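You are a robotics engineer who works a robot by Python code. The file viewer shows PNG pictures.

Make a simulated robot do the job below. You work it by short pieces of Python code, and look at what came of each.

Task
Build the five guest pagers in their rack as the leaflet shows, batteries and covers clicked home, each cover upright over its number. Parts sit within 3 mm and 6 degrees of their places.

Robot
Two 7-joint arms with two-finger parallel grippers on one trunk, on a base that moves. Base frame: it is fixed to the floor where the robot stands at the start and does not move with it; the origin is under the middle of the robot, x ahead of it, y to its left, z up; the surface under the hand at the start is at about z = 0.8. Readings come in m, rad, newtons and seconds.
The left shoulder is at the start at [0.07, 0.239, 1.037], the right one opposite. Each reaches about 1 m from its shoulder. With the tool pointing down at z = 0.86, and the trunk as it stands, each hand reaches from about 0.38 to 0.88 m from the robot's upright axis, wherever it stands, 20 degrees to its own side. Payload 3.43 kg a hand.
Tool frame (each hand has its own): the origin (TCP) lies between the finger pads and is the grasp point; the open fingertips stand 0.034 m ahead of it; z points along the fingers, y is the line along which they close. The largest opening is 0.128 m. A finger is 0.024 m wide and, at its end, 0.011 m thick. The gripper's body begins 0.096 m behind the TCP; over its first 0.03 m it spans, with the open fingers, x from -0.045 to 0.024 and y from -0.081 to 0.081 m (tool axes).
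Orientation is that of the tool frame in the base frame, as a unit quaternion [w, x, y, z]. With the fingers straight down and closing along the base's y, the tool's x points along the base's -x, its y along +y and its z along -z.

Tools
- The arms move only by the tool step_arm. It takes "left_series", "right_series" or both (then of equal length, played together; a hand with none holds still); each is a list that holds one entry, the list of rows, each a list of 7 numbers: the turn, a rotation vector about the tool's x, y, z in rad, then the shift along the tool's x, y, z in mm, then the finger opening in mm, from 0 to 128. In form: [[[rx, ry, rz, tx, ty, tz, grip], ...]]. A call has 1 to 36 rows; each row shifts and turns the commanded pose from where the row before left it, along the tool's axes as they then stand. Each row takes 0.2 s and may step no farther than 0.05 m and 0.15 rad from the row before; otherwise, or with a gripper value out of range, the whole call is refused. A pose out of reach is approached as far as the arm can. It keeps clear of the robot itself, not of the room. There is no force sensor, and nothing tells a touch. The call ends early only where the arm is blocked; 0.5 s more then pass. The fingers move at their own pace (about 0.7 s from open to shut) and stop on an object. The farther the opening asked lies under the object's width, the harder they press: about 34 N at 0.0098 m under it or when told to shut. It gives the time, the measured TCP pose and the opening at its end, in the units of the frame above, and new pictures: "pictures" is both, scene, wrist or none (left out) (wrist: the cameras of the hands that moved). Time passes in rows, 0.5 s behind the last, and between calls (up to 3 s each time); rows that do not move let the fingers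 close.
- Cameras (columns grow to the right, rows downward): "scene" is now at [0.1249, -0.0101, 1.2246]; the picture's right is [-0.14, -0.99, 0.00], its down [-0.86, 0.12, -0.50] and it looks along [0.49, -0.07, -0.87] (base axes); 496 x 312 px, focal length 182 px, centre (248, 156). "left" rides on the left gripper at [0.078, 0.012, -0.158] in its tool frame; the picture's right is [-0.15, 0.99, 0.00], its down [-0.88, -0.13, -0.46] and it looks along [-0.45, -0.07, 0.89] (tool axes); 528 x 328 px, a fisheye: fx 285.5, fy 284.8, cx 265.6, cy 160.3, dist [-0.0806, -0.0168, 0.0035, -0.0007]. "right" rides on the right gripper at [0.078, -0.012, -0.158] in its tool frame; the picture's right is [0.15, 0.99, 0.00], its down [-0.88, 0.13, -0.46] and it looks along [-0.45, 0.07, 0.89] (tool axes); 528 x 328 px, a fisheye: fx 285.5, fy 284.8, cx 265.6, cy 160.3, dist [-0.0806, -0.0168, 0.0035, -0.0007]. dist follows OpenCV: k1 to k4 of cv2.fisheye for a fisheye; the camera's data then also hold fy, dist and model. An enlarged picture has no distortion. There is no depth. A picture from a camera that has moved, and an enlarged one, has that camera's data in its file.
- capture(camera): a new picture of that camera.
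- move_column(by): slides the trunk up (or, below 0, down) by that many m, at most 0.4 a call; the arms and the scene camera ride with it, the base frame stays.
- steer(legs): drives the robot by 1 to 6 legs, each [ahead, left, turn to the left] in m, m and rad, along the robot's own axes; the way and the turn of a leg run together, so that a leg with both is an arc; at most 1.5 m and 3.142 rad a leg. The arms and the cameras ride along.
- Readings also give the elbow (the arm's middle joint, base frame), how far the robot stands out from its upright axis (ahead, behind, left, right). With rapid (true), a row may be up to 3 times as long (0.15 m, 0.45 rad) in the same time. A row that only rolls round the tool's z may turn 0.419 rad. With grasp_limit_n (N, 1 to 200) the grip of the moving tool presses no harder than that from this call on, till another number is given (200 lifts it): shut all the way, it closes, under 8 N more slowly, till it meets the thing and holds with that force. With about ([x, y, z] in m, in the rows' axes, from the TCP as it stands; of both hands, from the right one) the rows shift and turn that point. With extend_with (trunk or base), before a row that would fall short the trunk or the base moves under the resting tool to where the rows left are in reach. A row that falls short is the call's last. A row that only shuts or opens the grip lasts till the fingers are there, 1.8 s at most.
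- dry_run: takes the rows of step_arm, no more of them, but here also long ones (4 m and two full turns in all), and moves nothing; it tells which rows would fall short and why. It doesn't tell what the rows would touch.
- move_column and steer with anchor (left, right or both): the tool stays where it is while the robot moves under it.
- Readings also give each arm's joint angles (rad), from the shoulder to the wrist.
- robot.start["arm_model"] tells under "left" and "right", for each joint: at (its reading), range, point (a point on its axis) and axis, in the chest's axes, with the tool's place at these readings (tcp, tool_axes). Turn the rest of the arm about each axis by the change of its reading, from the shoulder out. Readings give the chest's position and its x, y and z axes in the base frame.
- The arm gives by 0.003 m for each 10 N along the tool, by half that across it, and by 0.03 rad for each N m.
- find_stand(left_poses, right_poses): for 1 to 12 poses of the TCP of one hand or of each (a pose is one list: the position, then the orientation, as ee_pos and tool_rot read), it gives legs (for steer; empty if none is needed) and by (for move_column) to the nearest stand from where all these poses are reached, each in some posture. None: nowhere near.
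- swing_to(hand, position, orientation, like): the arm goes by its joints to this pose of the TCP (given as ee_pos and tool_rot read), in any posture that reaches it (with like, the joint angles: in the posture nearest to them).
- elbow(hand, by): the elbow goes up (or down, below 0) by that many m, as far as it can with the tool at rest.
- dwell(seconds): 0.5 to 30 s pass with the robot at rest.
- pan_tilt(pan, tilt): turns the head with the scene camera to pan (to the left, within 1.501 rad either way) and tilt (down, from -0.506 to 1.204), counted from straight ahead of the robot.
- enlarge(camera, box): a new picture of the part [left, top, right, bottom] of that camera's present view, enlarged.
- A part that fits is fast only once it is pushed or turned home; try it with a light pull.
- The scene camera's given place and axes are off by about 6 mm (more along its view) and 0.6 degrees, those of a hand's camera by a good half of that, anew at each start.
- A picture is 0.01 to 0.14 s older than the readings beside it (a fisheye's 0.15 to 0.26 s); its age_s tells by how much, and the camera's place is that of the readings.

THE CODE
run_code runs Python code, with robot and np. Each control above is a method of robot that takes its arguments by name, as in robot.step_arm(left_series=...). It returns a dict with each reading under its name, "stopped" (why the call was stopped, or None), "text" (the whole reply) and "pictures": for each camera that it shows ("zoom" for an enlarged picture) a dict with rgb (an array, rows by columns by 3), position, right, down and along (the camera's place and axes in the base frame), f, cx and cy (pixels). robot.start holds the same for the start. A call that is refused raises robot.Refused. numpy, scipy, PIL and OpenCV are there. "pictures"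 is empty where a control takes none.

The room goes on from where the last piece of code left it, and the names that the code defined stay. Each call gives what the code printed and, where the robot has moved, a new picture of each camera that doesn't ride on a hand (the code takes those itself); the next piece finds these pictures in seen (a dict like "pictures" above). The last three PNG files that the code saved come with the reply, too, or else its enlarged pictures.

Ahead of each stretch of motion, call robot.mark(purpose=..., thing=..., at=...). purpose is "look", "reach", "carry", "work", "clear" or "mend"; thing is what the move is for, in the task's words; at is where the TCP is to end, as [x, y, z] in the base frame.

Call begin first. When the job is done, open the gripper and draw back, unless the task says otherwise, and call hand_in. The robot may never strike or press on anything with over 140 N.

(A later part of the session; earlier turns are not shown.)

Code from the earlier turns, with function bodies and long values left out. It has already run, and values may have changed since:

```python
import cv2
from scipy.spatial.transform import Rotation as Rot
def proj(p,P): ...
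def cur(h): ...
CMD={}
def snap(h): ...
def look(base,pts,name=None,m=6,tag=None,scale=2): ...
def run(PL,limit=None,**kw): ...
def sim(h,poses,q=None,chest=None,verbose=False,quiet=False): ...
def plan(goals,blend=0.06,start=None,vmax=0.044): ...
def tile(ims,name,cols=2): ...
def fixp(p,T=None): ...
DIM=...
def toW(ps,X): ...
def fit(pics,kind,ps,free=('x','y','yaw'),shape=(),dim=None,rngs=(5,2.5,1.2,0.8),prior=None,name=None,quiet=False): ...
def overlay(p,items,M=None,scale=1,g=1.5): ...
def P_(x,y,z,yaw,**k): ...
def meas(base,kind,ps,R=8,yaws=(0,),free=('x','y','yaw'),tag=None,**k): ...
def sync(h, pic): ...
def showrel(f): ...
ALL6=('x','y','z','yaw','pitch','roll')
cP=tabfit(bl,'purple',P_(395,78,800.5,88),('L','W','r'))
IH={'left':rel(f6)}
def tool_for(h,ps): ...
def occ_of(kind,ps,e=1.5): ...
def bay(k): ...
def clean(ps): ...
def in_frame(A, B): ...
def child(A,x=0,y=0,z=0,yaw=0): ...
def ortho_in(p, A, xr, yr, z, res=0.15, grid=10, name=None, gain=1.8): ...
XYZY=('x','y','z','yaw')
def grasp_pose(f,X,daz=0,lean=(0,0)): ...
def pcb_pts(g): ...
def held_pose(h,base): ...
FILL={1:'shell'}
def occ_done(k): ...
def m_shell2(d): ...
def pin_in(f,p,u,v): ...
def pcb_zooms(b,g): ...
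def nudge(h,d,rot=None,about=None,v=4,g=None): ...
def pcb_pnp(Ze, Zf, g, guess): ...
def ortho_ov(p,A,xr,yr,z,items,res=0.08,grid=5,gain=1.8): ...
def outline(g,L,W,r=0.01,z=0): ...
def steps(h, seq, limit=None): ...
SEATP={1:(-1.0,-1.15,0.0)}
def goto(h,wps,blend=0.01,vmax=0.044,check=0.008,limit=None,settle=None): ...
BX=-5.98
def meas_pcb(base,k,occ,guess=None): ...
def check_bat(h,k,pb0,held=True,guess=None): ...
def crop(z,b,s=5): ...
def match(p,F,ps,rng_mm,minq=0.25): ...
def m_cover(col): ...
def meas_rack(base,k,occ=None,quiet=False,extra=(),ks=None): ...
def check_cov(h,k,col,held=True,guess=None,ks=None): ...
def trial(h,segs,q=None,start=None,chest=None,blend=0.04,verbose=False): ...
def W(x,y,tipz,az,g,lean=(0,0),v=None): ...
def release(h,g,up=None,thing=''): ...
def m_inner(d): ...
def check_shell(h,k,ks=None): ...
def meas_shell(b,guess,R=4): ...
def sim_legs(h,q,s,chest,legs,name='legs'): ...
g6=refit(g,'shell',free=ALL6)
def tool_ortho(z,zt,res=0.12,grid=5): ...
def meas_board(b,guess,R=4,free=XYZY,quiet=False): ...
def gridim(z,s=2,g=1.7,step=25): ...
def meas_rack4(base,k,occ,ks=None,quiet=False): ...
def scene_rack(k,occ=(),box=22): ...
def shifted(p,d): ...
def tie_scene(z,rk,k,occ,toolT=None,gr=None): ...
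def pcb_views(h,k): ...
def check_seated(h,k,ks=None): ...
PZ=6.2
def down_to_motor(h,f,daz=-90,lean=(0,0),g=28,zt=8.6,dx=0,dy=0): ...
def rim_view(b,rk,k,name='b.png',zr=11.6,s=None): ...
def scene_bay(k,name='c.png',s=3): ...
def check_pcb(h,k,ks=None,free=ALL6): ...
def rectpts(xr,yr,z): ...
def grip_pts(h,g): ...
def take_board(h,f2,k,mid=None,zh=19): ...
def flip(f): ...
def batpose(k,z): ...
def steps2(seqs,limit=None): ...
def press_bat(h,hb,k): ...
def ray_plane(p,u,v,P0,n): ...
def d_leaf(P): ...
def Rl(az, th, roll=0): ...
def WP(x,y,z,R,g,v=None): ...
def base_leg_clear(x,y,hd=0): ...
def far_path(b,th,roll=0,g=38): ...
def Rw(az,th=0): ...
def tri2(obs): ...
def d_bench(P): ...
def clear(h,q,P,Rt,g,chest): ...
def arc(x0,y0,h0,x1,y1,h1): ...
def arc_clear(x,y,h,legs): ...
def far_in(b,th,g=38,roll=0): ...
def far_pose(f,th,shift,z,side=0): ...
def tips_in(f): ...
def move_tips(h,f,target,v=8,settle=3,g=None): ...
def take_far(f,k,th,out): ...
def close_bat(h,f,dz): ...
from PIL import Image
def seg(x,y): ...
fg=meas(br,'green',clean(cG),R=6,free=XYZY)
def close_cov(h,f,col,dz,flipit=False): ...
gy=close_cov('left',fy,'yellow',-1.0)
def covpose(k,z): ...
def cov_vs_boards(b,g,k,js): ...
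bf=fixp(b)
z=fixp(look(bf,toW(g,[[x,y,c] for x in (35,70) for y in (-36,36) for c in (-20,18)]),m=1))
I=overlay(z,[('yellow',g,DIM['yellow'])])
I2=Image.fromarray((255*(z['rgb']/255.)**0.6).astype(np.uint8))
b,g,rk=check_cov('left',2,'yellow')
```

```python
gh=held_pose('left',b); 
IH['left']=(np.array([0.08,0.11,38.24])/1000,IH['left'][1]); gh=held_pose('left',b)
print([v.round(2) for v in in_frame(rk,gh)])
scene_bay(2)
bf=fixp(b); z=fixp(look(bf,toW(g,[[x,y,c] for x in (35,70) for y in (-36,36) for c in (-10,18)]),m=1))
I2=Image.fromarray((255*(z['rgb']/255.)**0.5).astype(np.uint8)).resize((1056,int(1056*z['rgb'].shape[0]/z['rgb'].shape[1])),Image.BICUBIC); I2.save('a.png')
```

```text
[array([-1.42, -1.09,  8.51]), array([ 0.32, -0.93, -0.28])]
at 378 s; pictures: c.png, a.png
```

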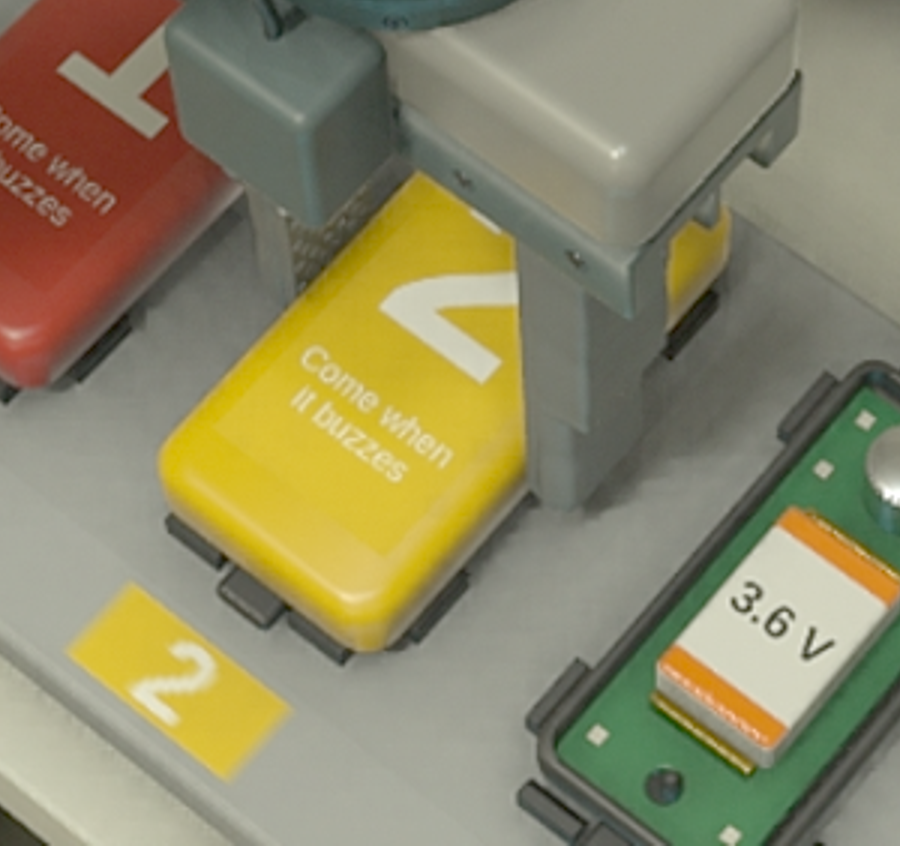

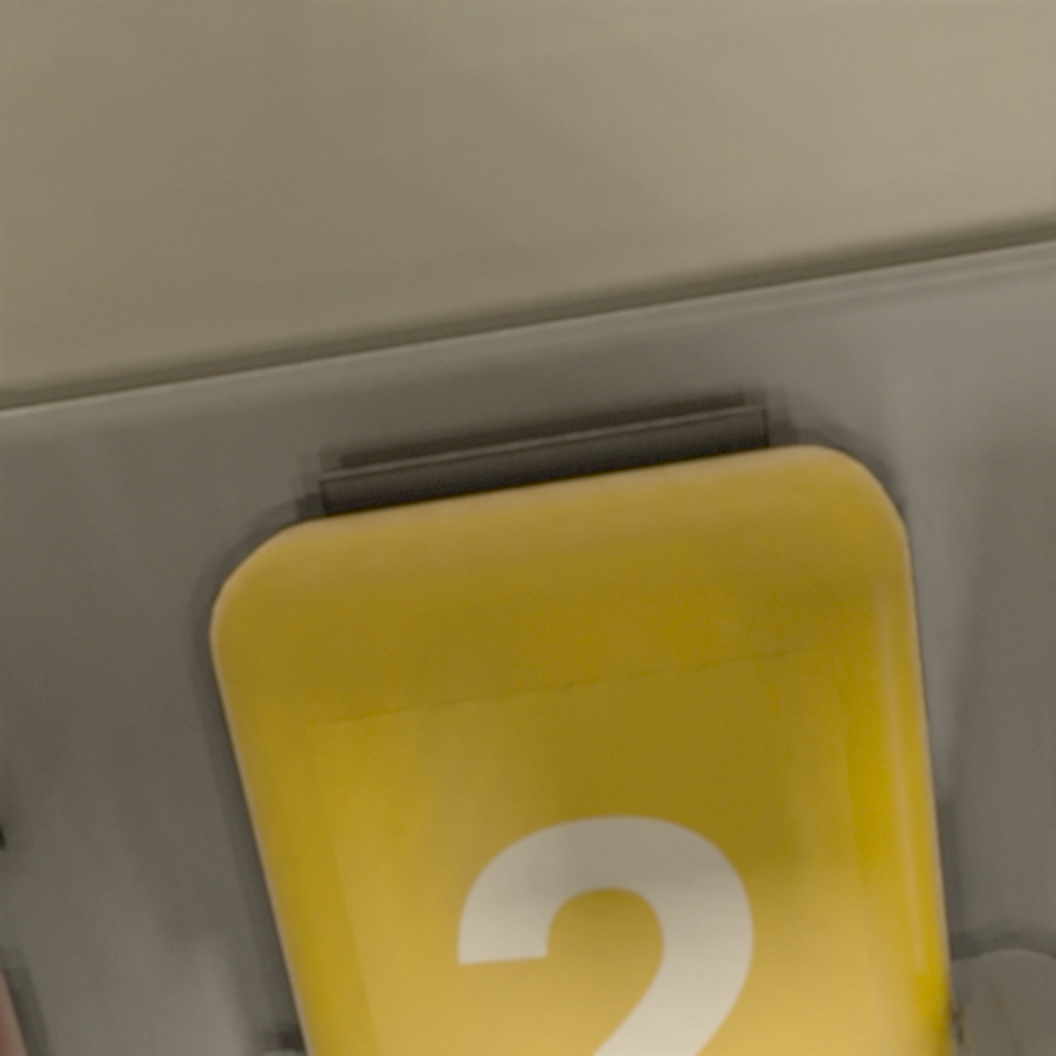

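```python
bf=fixp(b)
def endview(k,zr):
    A=child(rk,0,-90*(k-2),0,0)
    z=fixp(look(bf,toW(A,[[x,y,c] for x in (45,72) for y in (-34,34) for c in (0,12)]),m=1))
    return ortho_ov(z,A,(46,72),(-34,34),zr,[],0.07,2,2.2)
tile([endview(1,5.6),endview(2,5.6),endview(3,5.6)],'a.png',1)
print('camera in bay 2',in_frame(rk,P_(*(bf['position']*1000),0))[0])
```

```text
camera in bay 2 [ 74.0891 -13.447  209.1794]
at 378 s; pictures: a.png
```

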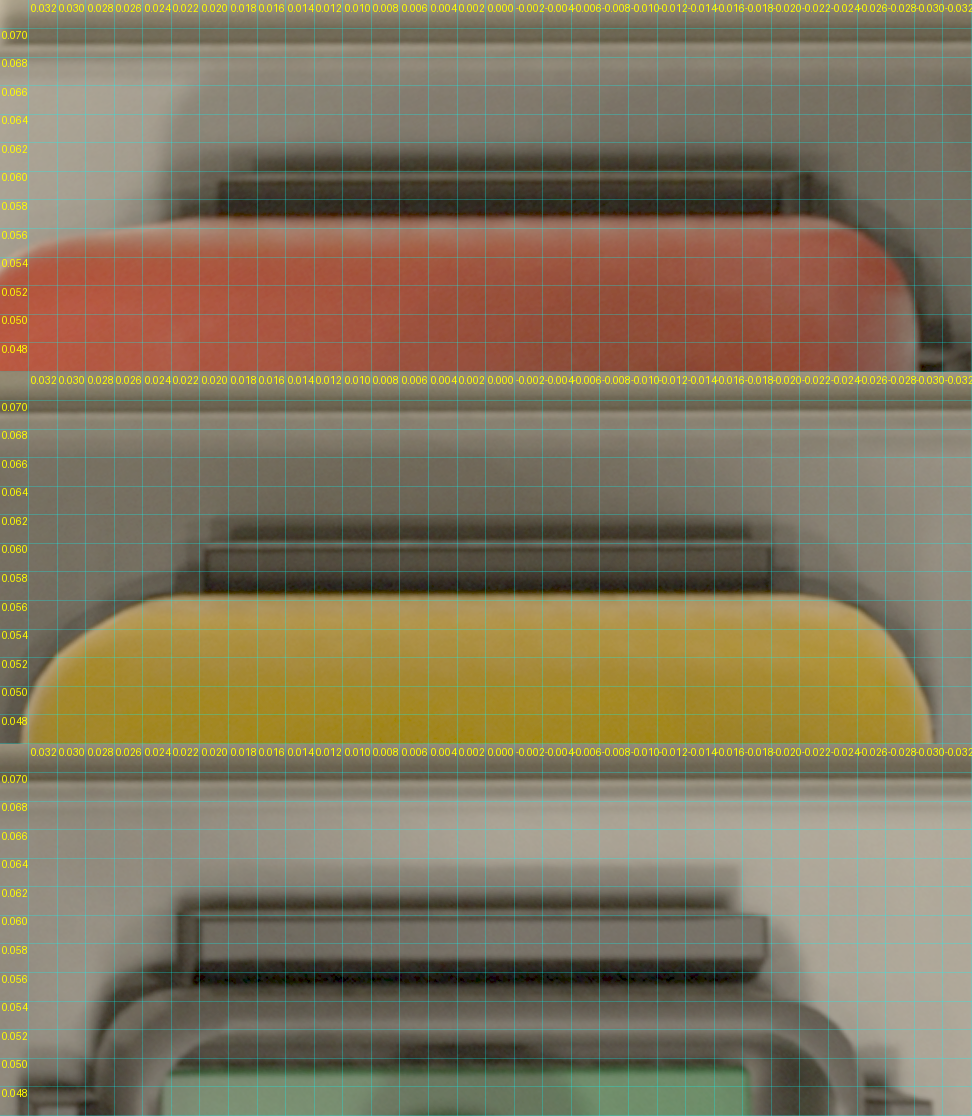

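```python
robot.mark(purpose='mend',thing='yellow cover, caught on the rim',at=[float(v) for v in CMD['left'][0]+[0.001,0,0]])
def gapview(b,rk,k,ks,name='a.png'):
    bf=fixp(b); ims=[]
    for j in ks:
        A=child(rk,0,-90*(j-k),0,0); s=1 if in_frame(rk,P_(*(bf['position']*1000),0))[0][0]>0 else -1
        xr=(48,66) if s>0 else (-70,-50)
        z=fixp(look(bf,toW(A,[[x,y,c] for x in xr for y in (-34,34) for c in (0,12)]),m=1))
        ims.append(ortho_ov(z,A,xr,(-34,34),5.6,[],0.07,2,2.2))
    tile(ims,name,1)
def cov_held(h,k,js=()):
    b=snap(h); g=held_pose(h,b)
    rk=meas_rack4(b,k,occ_of('yellow',g)+occ_of('shell',bay(k))+occ_done(k),quiet=True)
    t,a=in_frame(rk,g); print('held cover in bay',k,t.round(2),a.round(2),'| rack',[round(float(rk[c]),2) for c in ('x','y','z','yaw')],rk['n'],round(rk['rms'],2))
    if js: cov_vs_boards(b,g,k,js)
    return b,g,rk
r=steps('left',[((0,0,5.0),None,2),((0.9,0,0.5),None,1),((0,0,0),None,2)])
b,g,rk=cov_held('left',2,[3]); gapview(b,rk,2,[2,3])
```

```text
left err mm [ 2.1  1.  -0.2] deg [ 0.01 -0.16 -0.08] grip 0.0579 elbow [-0.0647, 0.2595, 1.0688] q [0.852, 0.312, -1.292, 1.812, -2.234, 1.723, 0.658]
held cover in bay 2 [ 1.67 -1.08 11.89] [ 0.17 -0.16 -0.01] | rack [223.68, 76.49, 814.45, 0.04] 113 0.22
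 board 3 {'x': 223.65, 'y': -11.11, 'z': 820.09, 'yaw': 0.05} 138 0.12 -> bay 2 at x 224.05 y 76.69
 cover {'x': 225.35, 'y': 75.41, 'z': 826.34, 'yaw': 0.21}
at 379 s; pictures: scene, a.png
```

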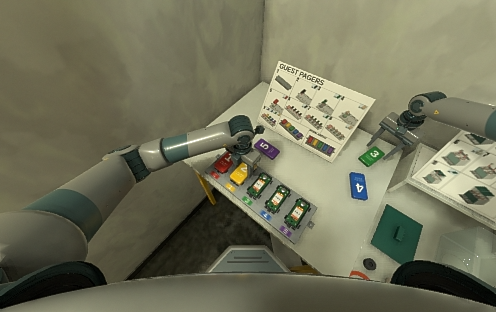

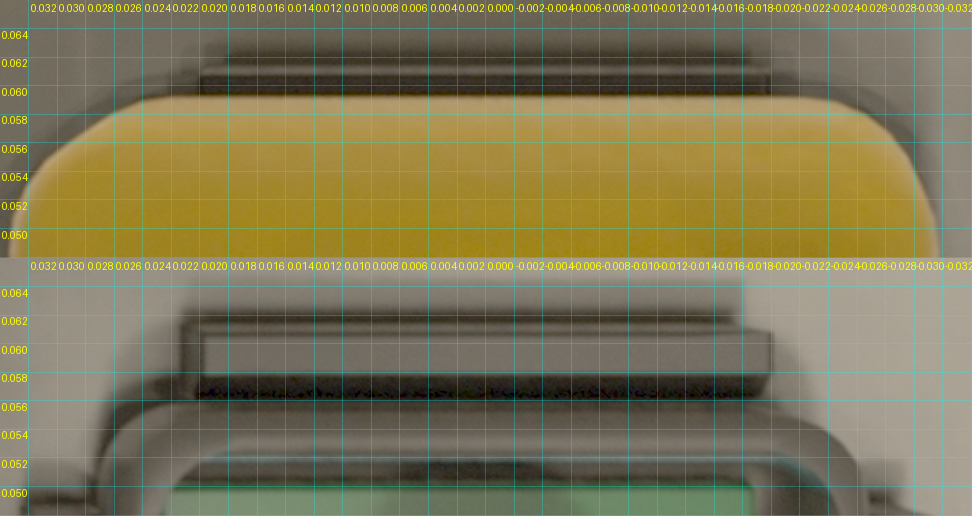

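```python
robot.mark(purpose='carry',thing='yellow cover onto pager 2',at=[float(v) for v in CMD['left'][0]-[0,0,0.005]])
r=steps('left',[((-0.2,0,-5.8),None,4),((0,0,0),None,2)])
b,g,rk=cov_held('left',2,[3]); gapview(b,rk,2,[1,2])
```

```text
left err mm [-0.6  0.5  1.8] deg [ 0.12  0.19 -0.19] grip 0.0579 elbow [-0.063, 0.2601, 1.0652] q [0.85, 0.312, -1.295, 1.805, -2.234, 1.721, 0.654]
held cover in bay 2 [ 0.74 -0.6   9.24] [0.08 0.24 0.09] | rack [221.97, 75.66, 814.26, 0.02] 127 0.22
 board 3 {'x': 222.15, 'y': -12.09, 'z': 820.0, 'yaw': -0.01} 146 0.16 -> bay 2 at x 222.55 y 75.71
 cover {'x': 222.72, 'y': 75.06, 'z': 823.5, 'yaw': 0.1}
at 381 s; pictures: scene, a.png
```

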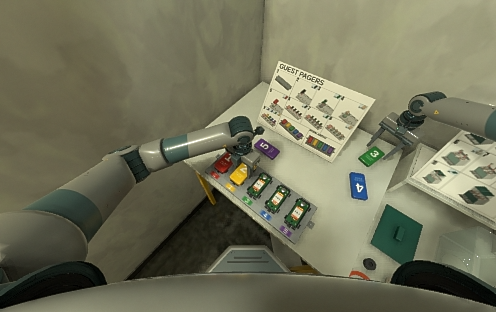

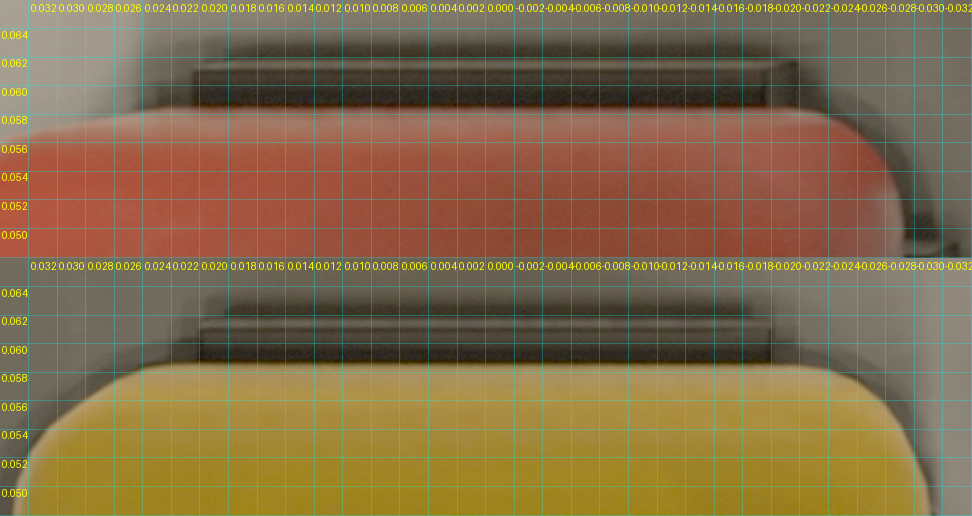

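```python
def scene_zoom(pt,hw=40,hh=25):
    sc=robot.capture(camera='scene')['pictures']['scene']; u=proj(sc,pt)[0]
    return robot.enlarge(camera='scene',box=[int(u[0])-hw,int(u[1])-hh,int(u[0])+hw,int(u[1])+hh])['pictures']['zoom']
zs=scene_zoom(toW(bay(2),[[-45,40,5]]),20,13)
Image.fromarray((255*(zs['rgb']/255.)**0.7).astype(np.uint8)).resize((1240,780),Image.BICUBIC).save('a.png')
print(zs['position'],zs['f'],zs['rgb'].shape)
```

```text
[-0.0469 -0.1715  1.5276] 2185.0 (312, 496, 3)
at 381 s; pictures: a.png
```

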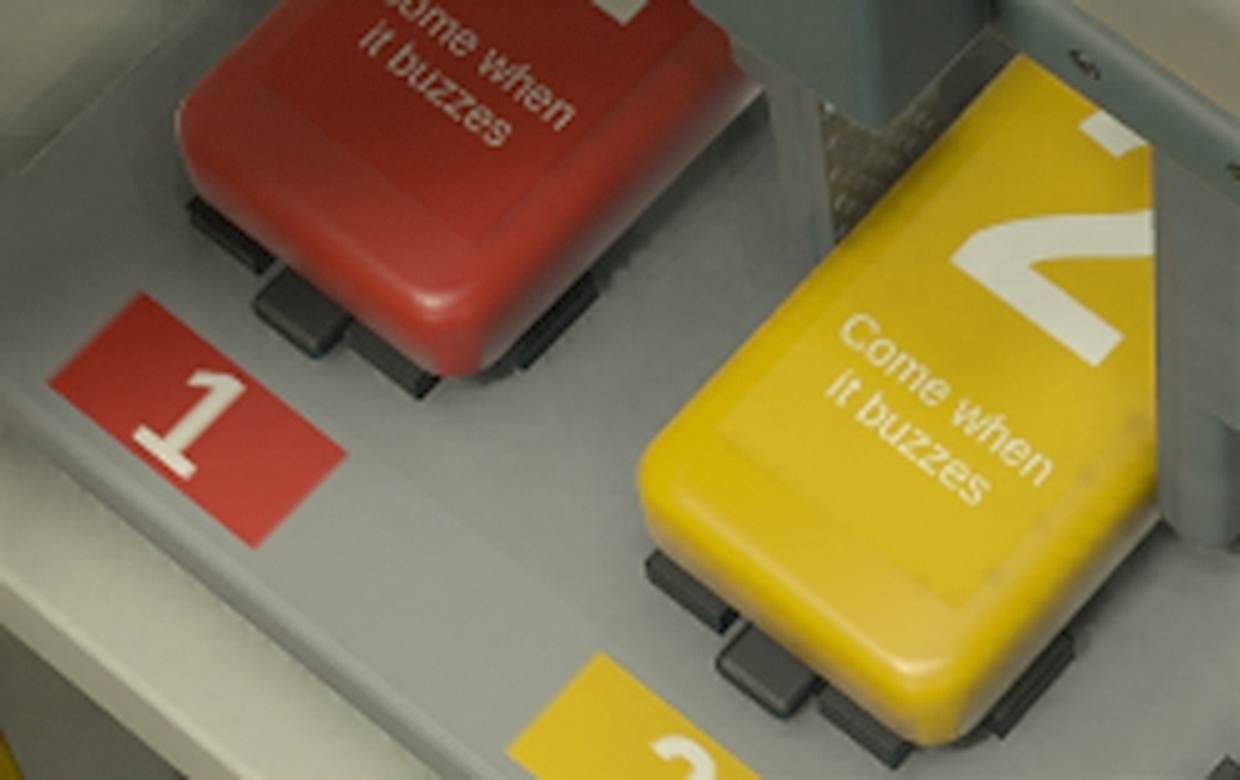

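```python
robot.mark(purpose='work',thing='press yellow cover home',at=[float(v) for v in cur('left')[0]-[0,0,0.002]])
r=steps('left',[((0,0,-10.0),None,5),((0,0,0),None,2)])
b,g,rk=cov_held('left',2,[3])
gm=meas(b,'yellow',g,R=0,free=XYZY); showrel(gm); gm['img'].save('b.png')
zs=scene_zoom(toW(bay(2),[[-45,40,5]]),20,13)
Image.fromarray((255*(zs['rgb']/255.)**0.7).astype(np.uint8)).resize((1240,780),Image.BICUBIC).save('a.png')
```

```text
left err mm [ 0.3 -0.5  9.6] deg [ 0.23  0.07 -0.19] grip 0.0579 elbow [-0.0618, 0.2596, 1.0668] q [0.848, 0.311, -1.297, 1.794, -2.238, 1.714, 0.648]
held cover in bay 2 [-0.35 -0.98  7.1 ] [0.26 0.1  0.2 ] | rack [223.97, 75.16, 814.66, -0.17] 113 0.18
 board 3 {'x': 222.57, 'y': -12.73, 'z': 819.44, 'yaw': -0.01} 145 0.16 -> bay 2 at x 222.97 y 75.07
 cover {'x': 223.62, 'y': 74.19, 'z': 821.76, 'yaw': 0.09}
yellow {'x': 225.65, 'y': 73.94, 'z': 824.47, 'yaw': 0.5, 'pitch': 0.1, 'roll': 0.2, 'n': 56.0, 'rms': 0.18} of 76 {}
  in tool [ 2.11  0.36 35.53] ypr [0.63 0.18 0.35]
at 382 s; pictures: scene, b.png, a.png
```

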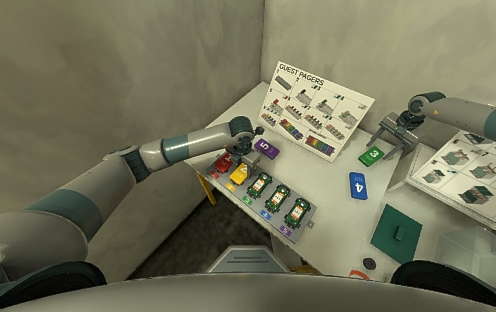

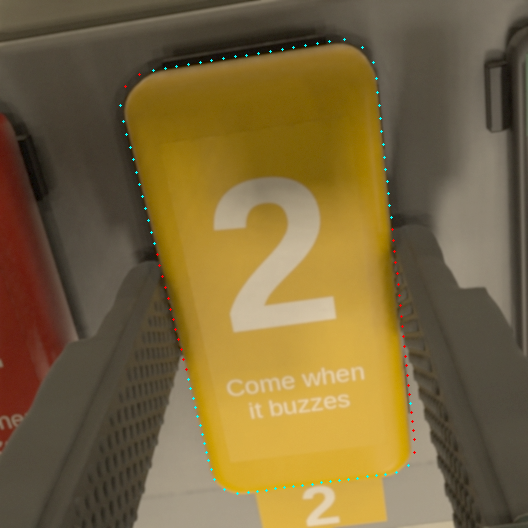

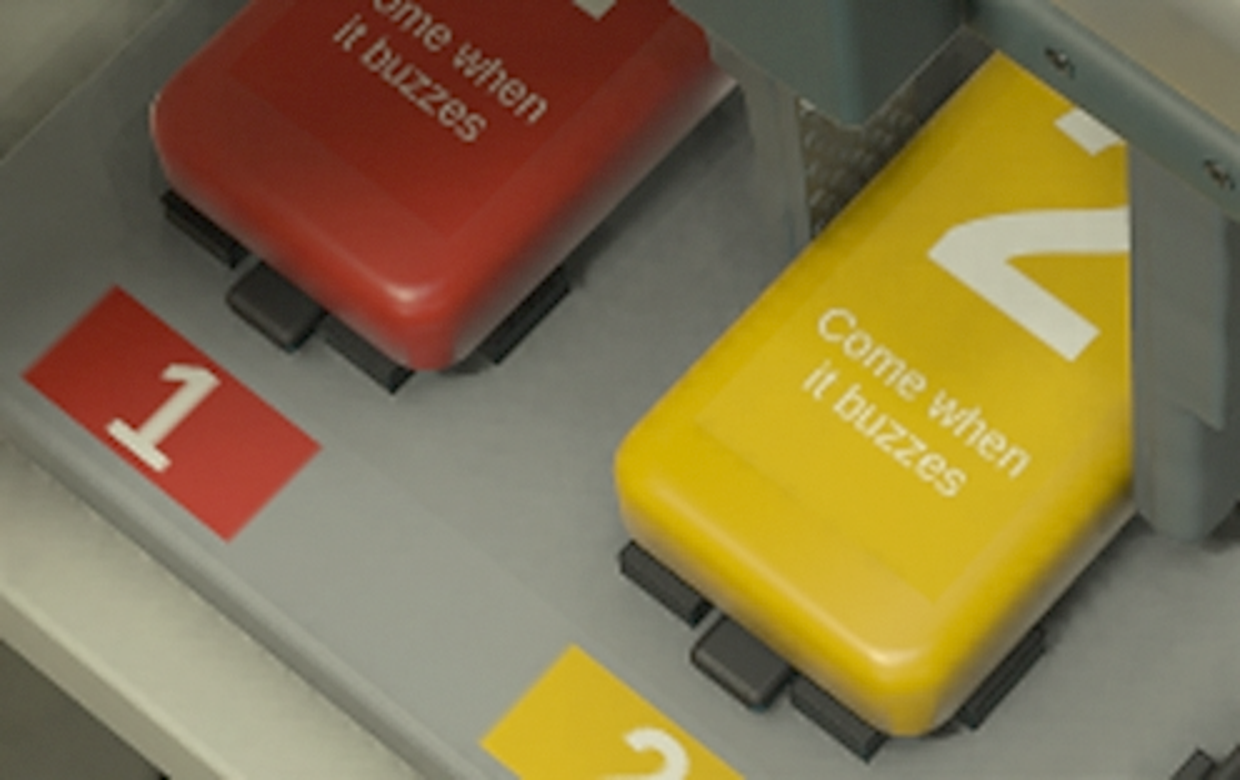

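```python
def tabview(k,hw=10,hh=7):
    zs=scene_zoom(toW(bay(k),[[-55,0,5]]),hw+4,hh+2)
    return Image.fromarray((255*(zs['rgb']/255.)**0.7).astype(np.uint8)).resize((744,468),Image.BICUBIC)
I0=tabview(2)
robot.mark(purpose='work',thing='light pull on the yellow cover',at=[float(v) for v in cur('left')[0]+[0,0,0.003]])
r=steps('left',[((0,0.4,13.8),None,4),((0,0,0),None,2)])
b,g,rk=cov_held('left',2,[3])
I1=tabview(2); tile([I0,I1],'a.png',1)
```

```text
left err mm [-0.2  0.   0.6] deg [ 0.01 -0.16 -0.08] grip 0.0579 elbow [-0.0618, 0.2609, 1.0668] q [0.852, 0.314, -1.295, 1.812, -2.236, 1.719, 0.66]
held cover in bay 2 [ 1.41 -1.31 10.61] [ 0.18 -0.18  0.03] | rack [222.32, 75.83, 814.8, -0.0] 112 0.21
 board 3 {'x': 222.22, 'y': -11.85, 'z': 820.48, 'yaw': -0.01} 146 0.12 -> bay 2 at x 222.62 y 75.95
 cover {'x': 223.73, 'y': 74.52, 'z': 825.42, 'yaw': 0.18}
at 384 s; pictures: scene, a.png
```

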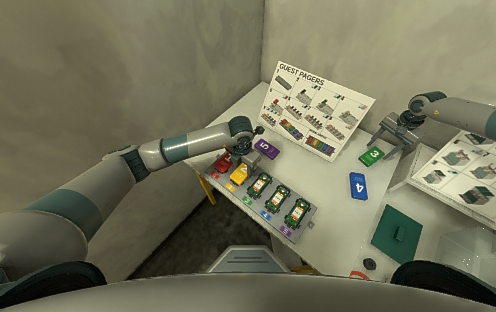

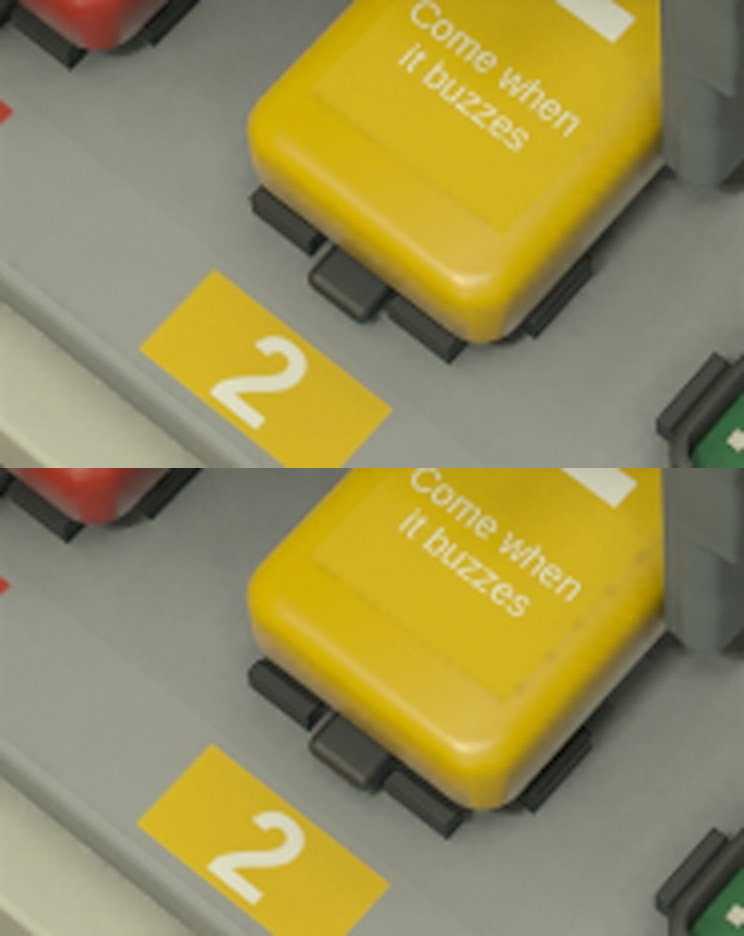

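```python
def shift_of(A,B,box,m=16):
    a=np.asarray(A.convert('L'),np.float32); b_=np.asarray(B.convert('L'),np.float32); l,t,r_,bo=box
    res=cv2.matchTemplate(b_[t-m:bo+m,l-m:r_+m],a[t:bo,l:r_],cv2.TM_CCOEFF_NORMED); _,v,_,loc=cv2.minMaxLoc(res); return np.array(loc)-m,round(v,2)
print('label',shift_of(I0,I1,(140,260,300,420)))
print('guide',shift_of(I0,I1,(420,335,470,370)))
print('text',shift_of(I0,I1,(400,30,560,150)))
print('tab left',shift_of(I0,I1,(303,266,345,300)))
print('tab tip',shift_of(I0,I1,(335,285,380,312)))
tile([I0.crop((270,200,440,350)).resize((680,600),Image.BICUBIC),I1.crop((268,207,438,357)).resize((680,600),Image.BICUBIC)],'a.png',2)
```

```text
label (array([-3,  7]), 1.0)
guide (array([-2,  7]), 0.92)
text (array([ 1, -2]), 0.95)
tab left (array([ 1, -1]), 0.99)
tab tip (array([ 1, -1]), 0.97)
at 384 s; pictures: a.png
```

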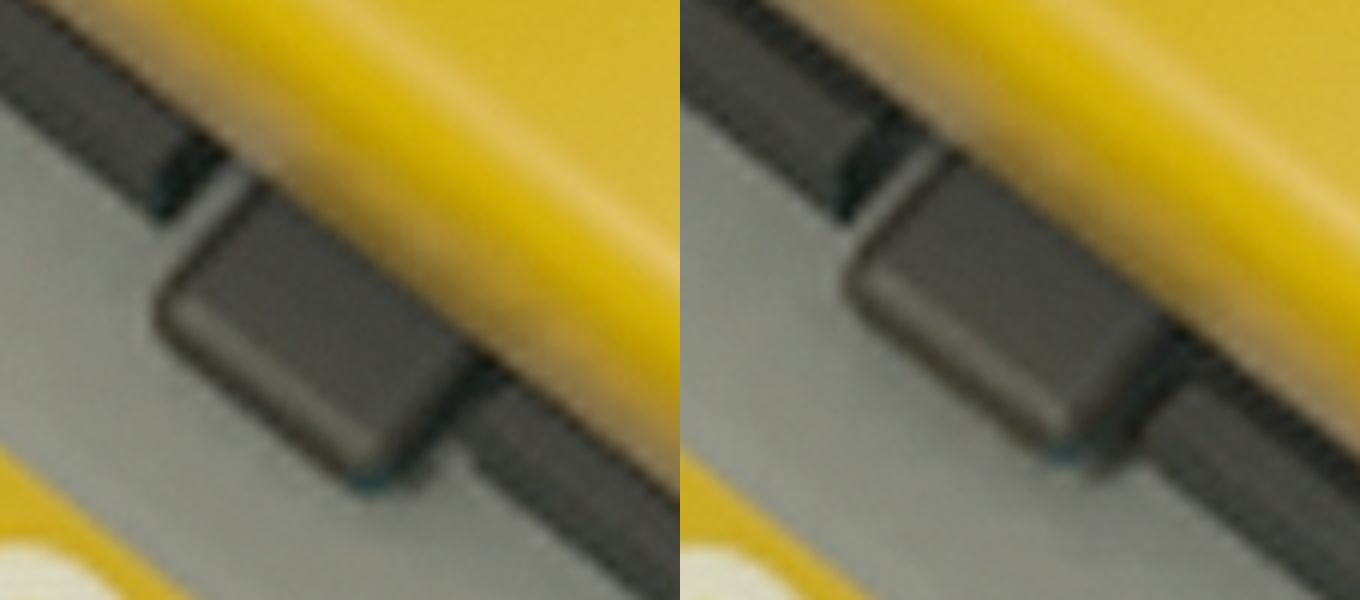

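```python
robot.mark(purpose='carry',thing='pager 2 back on its seat',at=[float(v) for v in cur('left')[0]-[0,0,0.003]])
r=steps('left',[((-0.1,0.9,-3.6),None,2),((0,0,0),None,1)])
release('left',72,thing='yellow cover'); FILL[2]='cover'
b=snap('left'); 
def mutual(A,B):
    m=9
    for (S1,r1,G1),(S2,r2,G2) in zip(A,B):
        X1=np.r_[S1,G1]; R1=np.r_[r1*np.ones(len(S1)),np.zeros(len(G1))]; X2=np.r_[S2,G2]; R2=np.r_[r2*np.ones(len(S2)),np.zeros(len(G2))]
        m=min(m,(np.linalg.norm(X1[:,None]-X2[None],axis=2)-R1[:,None]-R2[None]).min())
    return round(m*1000)
def trial2(goals,q=None,start=None,blend=0.04,vmax=0.044):
    PL=plan(goals,blend,start=start,vmax=vmax); o={h:sim(h,PL[h],None if q is None else q[h]) for h in PL}
    print('   arm to arm',mutual(o['left'][1],o['right'][1])); return PL,{h:o[h][0] for h in PL},{h:PL[h][-1] for h in PL}
br=snap('right'); fg=meas(br,'green',clean(fg),R=2,free=XYZY); print(tips_in(fg)); sync('right',fg['pic'])
Pg,Rg=grasp_pose(fg,[0,0,7.0],180); Pr=CMD['right'][0]
wR=[(np.array([Pg[0],Pg[1],Pr[2]-0.02]),Rg,72,15),(Pg,Rg,72,12)]
P,R,g=CMD['left']
wL=[(P+[0,0,0.035],R,72,20),W(310,80,875,40,72),W(397,78,852,87,72,v=20)]
PL,q,st=trial2({'left':wL,'right':wR})
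_=trial2({'left':[W(397,78,805,87,72)],'right':[W(660,-322,860,163,0),W(480,-280,875,170,0),W(260,-40,865,180,0),W(224,-14,843,180,0)]},q,st)
```

```text
left err mm [-0.4  0.4  0.1] deg [ 0.01 -0.04 -0.08] grip 0.0579 elbow [-0.0661, 0.2615, 1.0667] q [0.848, 0.316, -1.297, 1.805, -2.238, 1.714, 0.653]
left grip 0.0717
green {'x': 668.54, 'y': -325.83, 'z': 797.55, 'yaw': -17.77, 'n': 93.0, 'rms': 0.08} of 112 {}
[-2.2412  1.113  52.7268]
left 21 rows; min {'back': 367, 'left': 74, 'leafA': 192, 'leafG': 75, 'table': 184, 'bench': 511} err 0.0001 limit 0.36 end q [ 1.04 -0.03 -1.26  1.14 -2.18  1.61  1.91] sw 59 elbow [0.075 0.181 1.128]
right 21 rows; min {'back': 112, 'left': 703, 'leafA': 80, 'leafG': 56, 'table': 153, 'bench': 61} err 0.0000 limit 0.86 end q [ 1.17  1.07 -1.69  1.24 -1.61  1.07 -1.95] sw 107 elbow [ 0.455 -0.533  1.239]
   arm to arm 355
left 17 rows; min {'back': 367, 'left': 184, 'leafA': 168, 'leafG': 58, 'table': 153, 'bench': 505} err 0.0001 limit 0.36 end q [ 1.05 -0.04 -1.41  1.03 -2.1   1.45  1.9 ] sw 67 elbow [0.078 0.175 1.131]
right 17 rows; min {'back': 115, 'left': 398, 'leafA': 81, 'leafG': 47, 'table': 167, 'bench': 62} err 0.0000 limit 0.38 end q [ 1.17  0.42 -1.75  2.02 -2.05  1.44 -0.79] sw 86 elbow [ 0.437 -0.27   1.171]
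   arm to arm 41
at 385 s; pictures: scene, 1204_zoom.png
```

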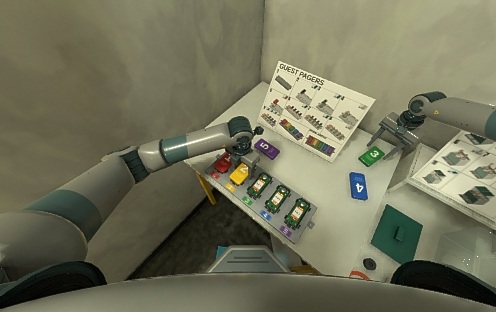

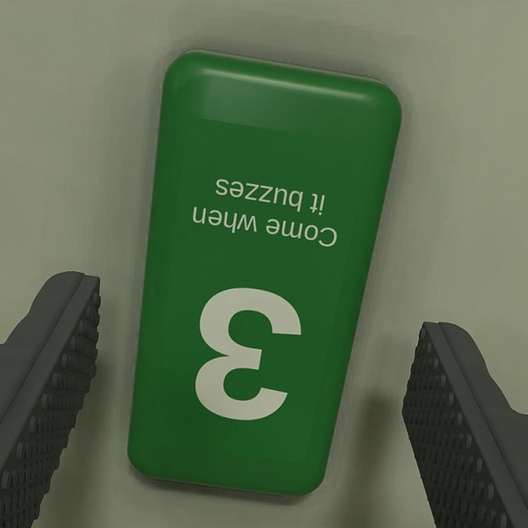

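```python
robot.mark(purpose='reach',thing='purple cover (left hand), green cover (right hand)',at=[0.397,0.078,0.886])
PL=plan({'left':wL},0.03); n=len(PL['left'])
PR=plan({'right':wR},0.03)['right']; PL['right']=[CMD['right']]*(n-len(PR))+PR
for h in PL: PL[h]+=[PL[h][-1]]*2
r=run(PL)
bl=snap('left'); fp=meas(bl,'purple',clean(cP),R=6,free=XYZY); showrel(fp); print(tips_in(fp))
br=snap('right'); fg=meas(br,'green',clean(fg),R=3,free=XYZY); showrel(fg); print(tips_in(fg))
tile([fp['img'],fg['img']],'a.png')
zs=scene_zoom(toW(bay(2),[[-10,20,5]]),36,23); Image.fromarray((255*(zs['rgb']/255.)**0.7).astype(np.uint8)).resize((992,624),Image.BICUBIC).save('b.png')
```

```text
left err mm [-1.6  0.9 -0.9] deg [ 0.07 -0.41 -0.24] grip 0.0717 elbow [0.0666, 0.1676, 1.1049] q [0.963, -0.049, -1.122, 1.166, -2.325, 1.686, 1.85]
right err mm [-1.4 -1.2 -1. ] deg [ 0.49  0.16 -0.18] grip 0.0714 elbow [0.4535, -0.5379, 1.2447] q [1.168, 1.073, -1.679, 1.253, -1.613, 1.065, -1.943]
purple {'x': 396.93, 'y': 75.56, 'z': 798.7, 'yaw': 87.07, 'n': 91.0, 'rms': 0.14} of 112 {}
  in tool [-3.15 -0.02 87.01] ypr [0.35 0.04 0.43]
[ 3.1085  0.3614 53.0093]
green {'x': 669.34, 'y': -325.54, 'z': 796.93, 'yaw': -17.82, 'n': 92.0, 'rms': 0.1} of 112 {}
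  in tool [-1.39  0.68 41.65] ypr [-179.85   -0.23   -0.38]
[-1.362  -0.7304  7.6477]
at 390 s; pictures: scene, a.png, b.png
```

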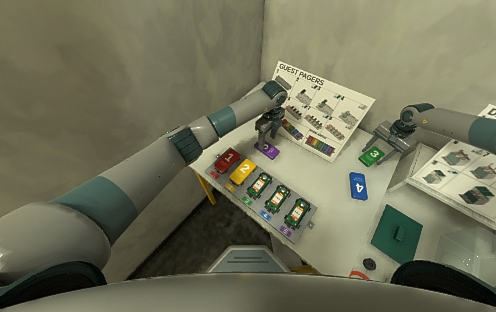

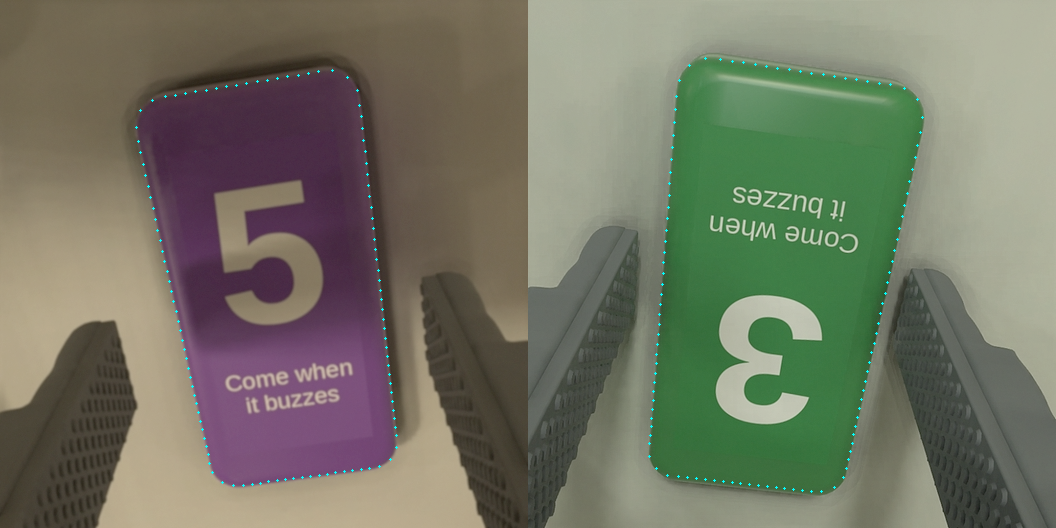

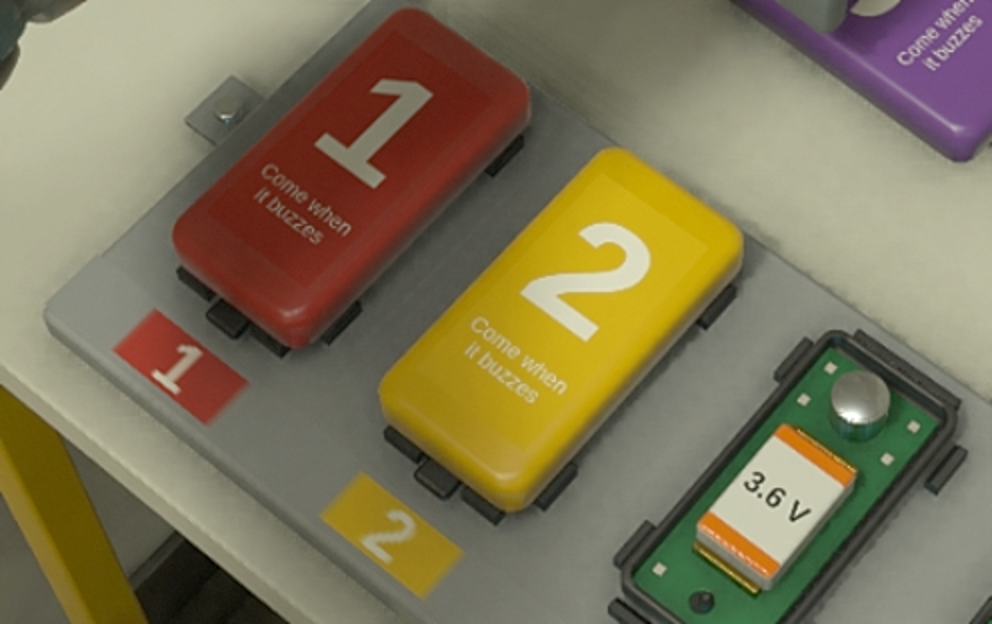

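```python
sync('left',fp['pic'])
Pg,Rg=grasp_pose(fp,[0,0,6.0]); Pl=CMD['left'][0]
robot.mark(purpose='reach',thing='purple cover',at=[float(v) for v in Pg])
r=goto('left',[(np.array([Pg[0],Pg[1],Pl[2]-0.02]),Rg,72,15),(Pg,Rg,72,12)],blend=0.01,settle=2)
bl=snap('left'); fp=meas(bl,'purple',clean(fp),R=3,free=XYZY); showrel(fp); print(tips_in(fp)); fp['img'].save('a.png')
```

```text
left err mm [-0.6  0.5  0.5] deg [-0.16  0.    0.1 ] grip 0.0717 elbow [0.0627, 0.1502, 1.0905] q [0.927, -0.075, -1.15, 1.061, -2.347, 1.595, 1.819]
purple {'x': 396.24, 'y': 75.76, 'z': 795.51, 'yaw': 86.69, 'n': 80.0, 'rms': 0.21} of 110 {}
  in tool [ 0.58 -0.07 44.  ] ypr [-0.48 -0.2  -0.02]
[-0.5486 -0.0805  9.9998]
at 392 s; pictures: scene, a.png
```

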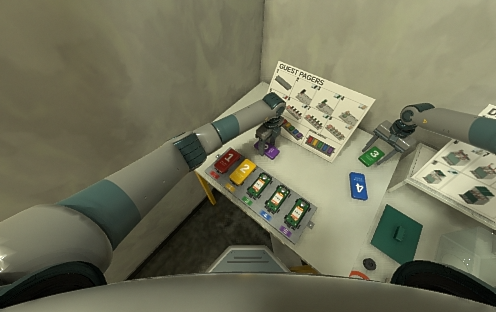

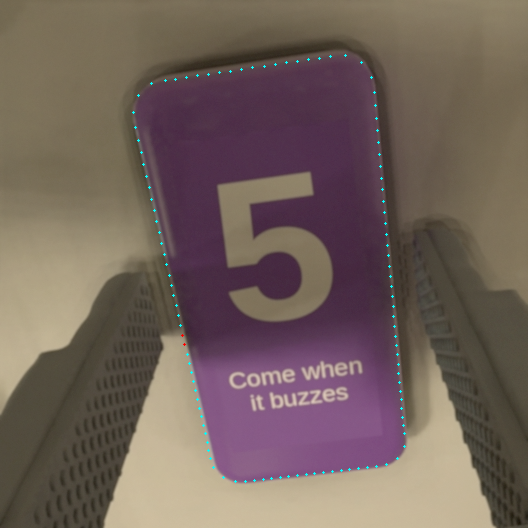

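```python
picY=gy['pic']; IHY=IH['left']
gp=close_cov('left',fp,'purple',-1.8)
print(cur('left')[0], gp['pic']['T'][0])
# both covers in the tool's frame, on the plane of their tops
def tool_top(pic,zt,res=0.15):
    P,R=pic['T']; Rm=(R*Rot.from_euler('x',180,degrees=True)); y,p_,r_=Rm.as_euler('ZYX',degrees=True)
    A=dict(x=P[0]*1000,y=P[1]*1000,z=P[2]*1000,yaw=y,pitch=p_,roll=r_)
    return ortho_in(pic,A,(-64,64),(-36,36),-zt,res,4,None,1.8)
tile([tool_top(picY,38.2-18.3),tool_top(gp['pic'],38.2-18.3)],'a.png',2)
```

```text
left err mm [0.3 0.  2. ] deg [-0.07  0.25  0.34] grip 0.0579 elbow [0.0627, 0.1502, 1.0905] q [0.927, -0.077, -1.15, 1.054, -2.347, 1.593, 1.817]
purple {'x': 396.98, 'y': 76.27, 'z': 799.13, 'yaw': 87.39, 'n': 70.0, 'rms': 0.08} of 85 {}
  in tool [ 0.67  0.11 39.65] ypr [ 0.06 -0.12 -0.21]
[0.3972 0.0756 0.8389] [0.397  0.0757 0.8388]
at 393 s; pictures: scene, b.png, a.png
```

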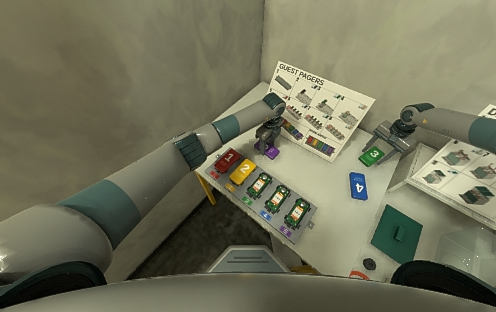

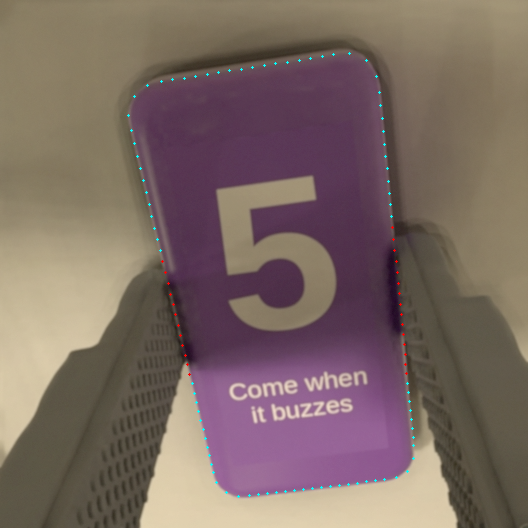

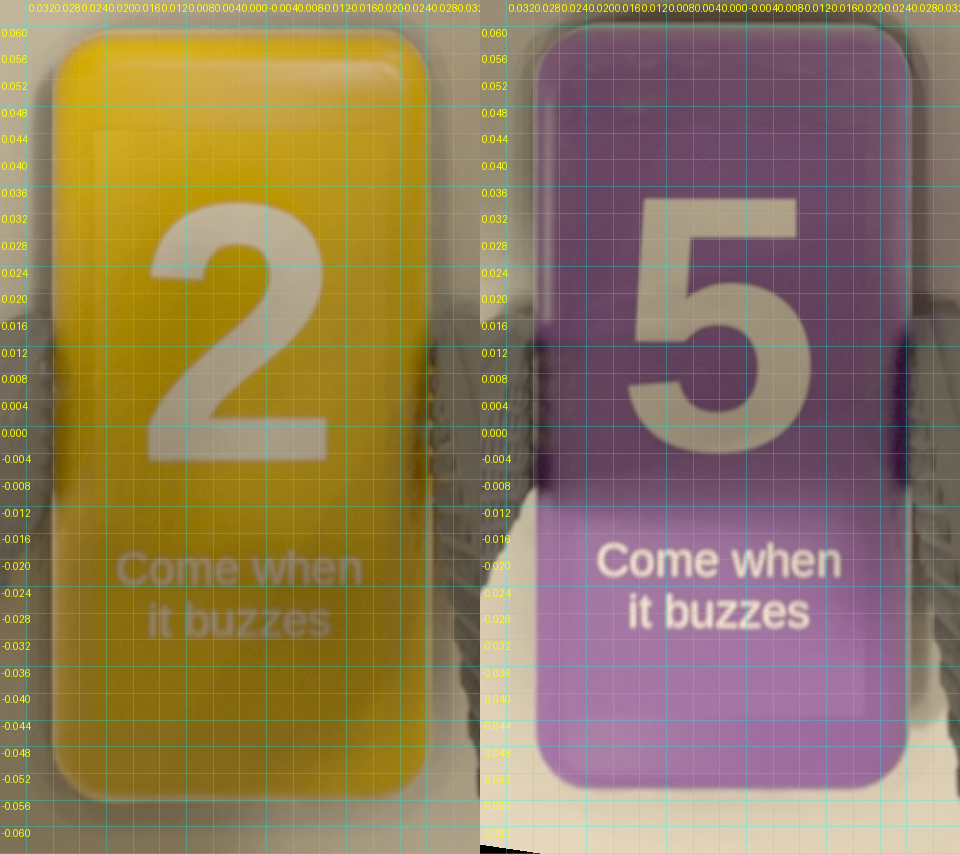

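```python
IH['left']=(np.array([0.8,0.1,39.2])/1000,IH['left'][1]); SEATP[4]=(1.12,1.4,0.3)
Pt,Rt=tool_for('left',covpose(5,25)); Ph,_=tool_for('left',covpose(5,42))
P,R,g=CMD['left']
wL=[(P+[-0.003,-0.003,0.03],R,0,20),W(350,0,868,60,0),(Ph+[0.008,0.02,0.003],Rt,0,None),(Pt,Rt,0,12)]
PL,q,st=trial2({'left':wL,'right':[CMD['right']+(None,)]}) if False else (None,None,None)
trial('left',[('carry',wL)],blend=0.03)
robot.mark(purpose='carry',thing='purple cover onto pager 5',at=[float(v) for v in Pt])
r=goto('left',wL,blend=0.03,vmax=0.04)
b,g,rk=cov_held('left',5,[4,3]); gapview(b,rk,5,[4,5])
gm=meas(b,'purple',g,R=0,free=XYZY); showrel(gm); tile([gm['img'],rk['img']],'b.png')
```

```text
carry: left 16 rows; min {'back': 368, 'left': 173, 'leafA': 176, 'leafG': 69, 'table': 168, 'bench': 358} err 0.0001 limit 0.23 end q [ 0.99 -0.17 -1.7   1.76 -2.13  1.66  1.26] sw 67 elbow [0.092 0.117 1.104]
left err mm [-0.8  2.1 -0.6] deg [-0.09 -0.12 -0.05] grip 0.0579 elbow [0.0827, 0.1159, 1.0951] q [0.958, -0.161, -1.672, 1.768, -2.169, 1.693, 1.236]
held cover in bay 5 [-2.63  3.2  23.62] [-0.46 -0.15 -0.05] | rack [225.46, -194.29, 815.46, 0.47] 99 0.28
 board 4 {'x': 224.39, 'y': -102.7, 'z': 820.31, 'yaw': 0.54} 107 0.11 -> bay 5 at x 223.27 y -194.10
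 board 3 {'x': 223.01, 'y': -11.94, 'z': 820.28, 'yaw': 0.22} 116 0.11 -> bay 5 at x 223.41 y -194.14
 cover {'x': 222.81, 'y': -191.12, 'z': 839.08, 'yaw': 0.01}
purple {'x': 222.6, 'y': -191.27, 'z': 838.68, 'yaw': -0.19, 'pitch': -0.15, 'roll': -0.05, 'n': 60.0, 'rms': 0.11} of 81 {}
  in tool [ 0.59  0.26 39.6 ] ypr [-0.13 -0.12 -0.21]
at 397 s; pictures: scene, a.png, b.png
```

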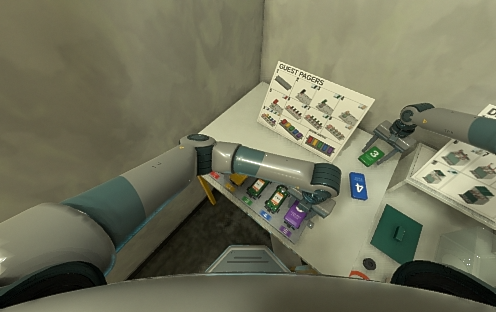

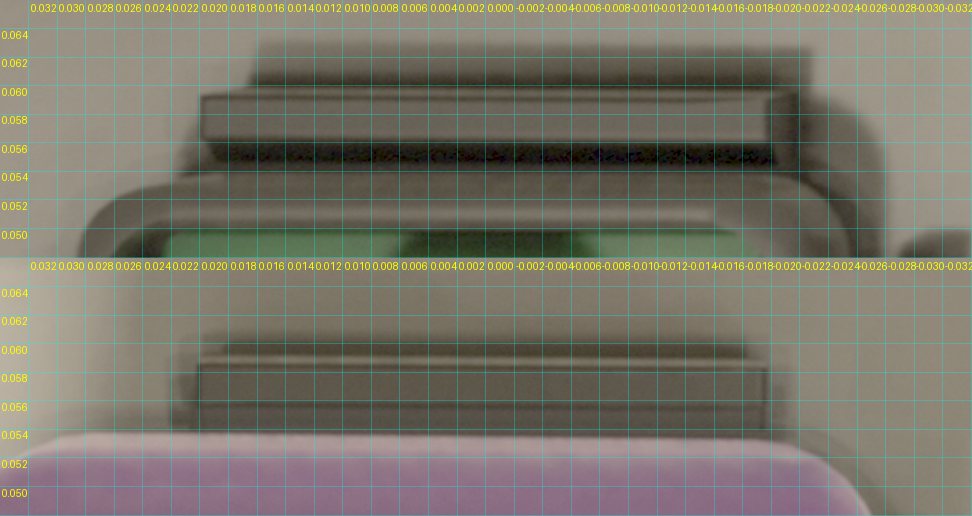

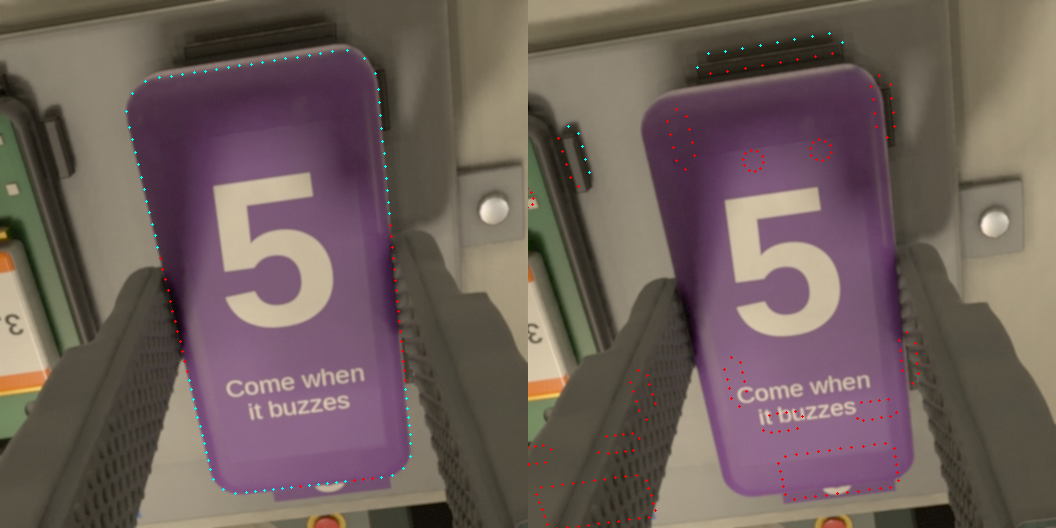

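```python
r=steps('left',[((0.9,-2.0,-9.5),(0,0,0.1),3),((0,0,0),None,2)])
b,g,rk=cov_held('left',5,[4,3]); gapview(b,rk,5,[4,5])
```

```text
left err mm [-1.9  0.4 -1.8] deg [-0.09 -0.12 -0.15] grip 0.0579 elbow [0.0845, 0.1149, 1.0893] q [0.948, -0.164, -1.686, 1.749, -2.182, 1.677, 1.229]
held cover in bay 5 [ 0.56 -0.81 17.18] [-0.13 -0.07 -0.02] | rack [222.24, -193.36, 811.26, 0.07] 84 0.2
 board 4 {'x': 224.26, 'y': -103.32, 'z': 817.99, 'yaw': 0.51} 100 0.14 -> bay 5 at x 223.14 y -194.72
 board 3 {'x': 223.0, 'y': -12.76, 'z': 818.45, 'yaw': 0.25} 102 0.1 -> bay 5 at x 223.40 y -194.96
 cover {'x': 222.8, 'y': -194.17, 'z': 828.44, 'yaw': -0.06}
at 398 s; pictures: scene, a.png
```

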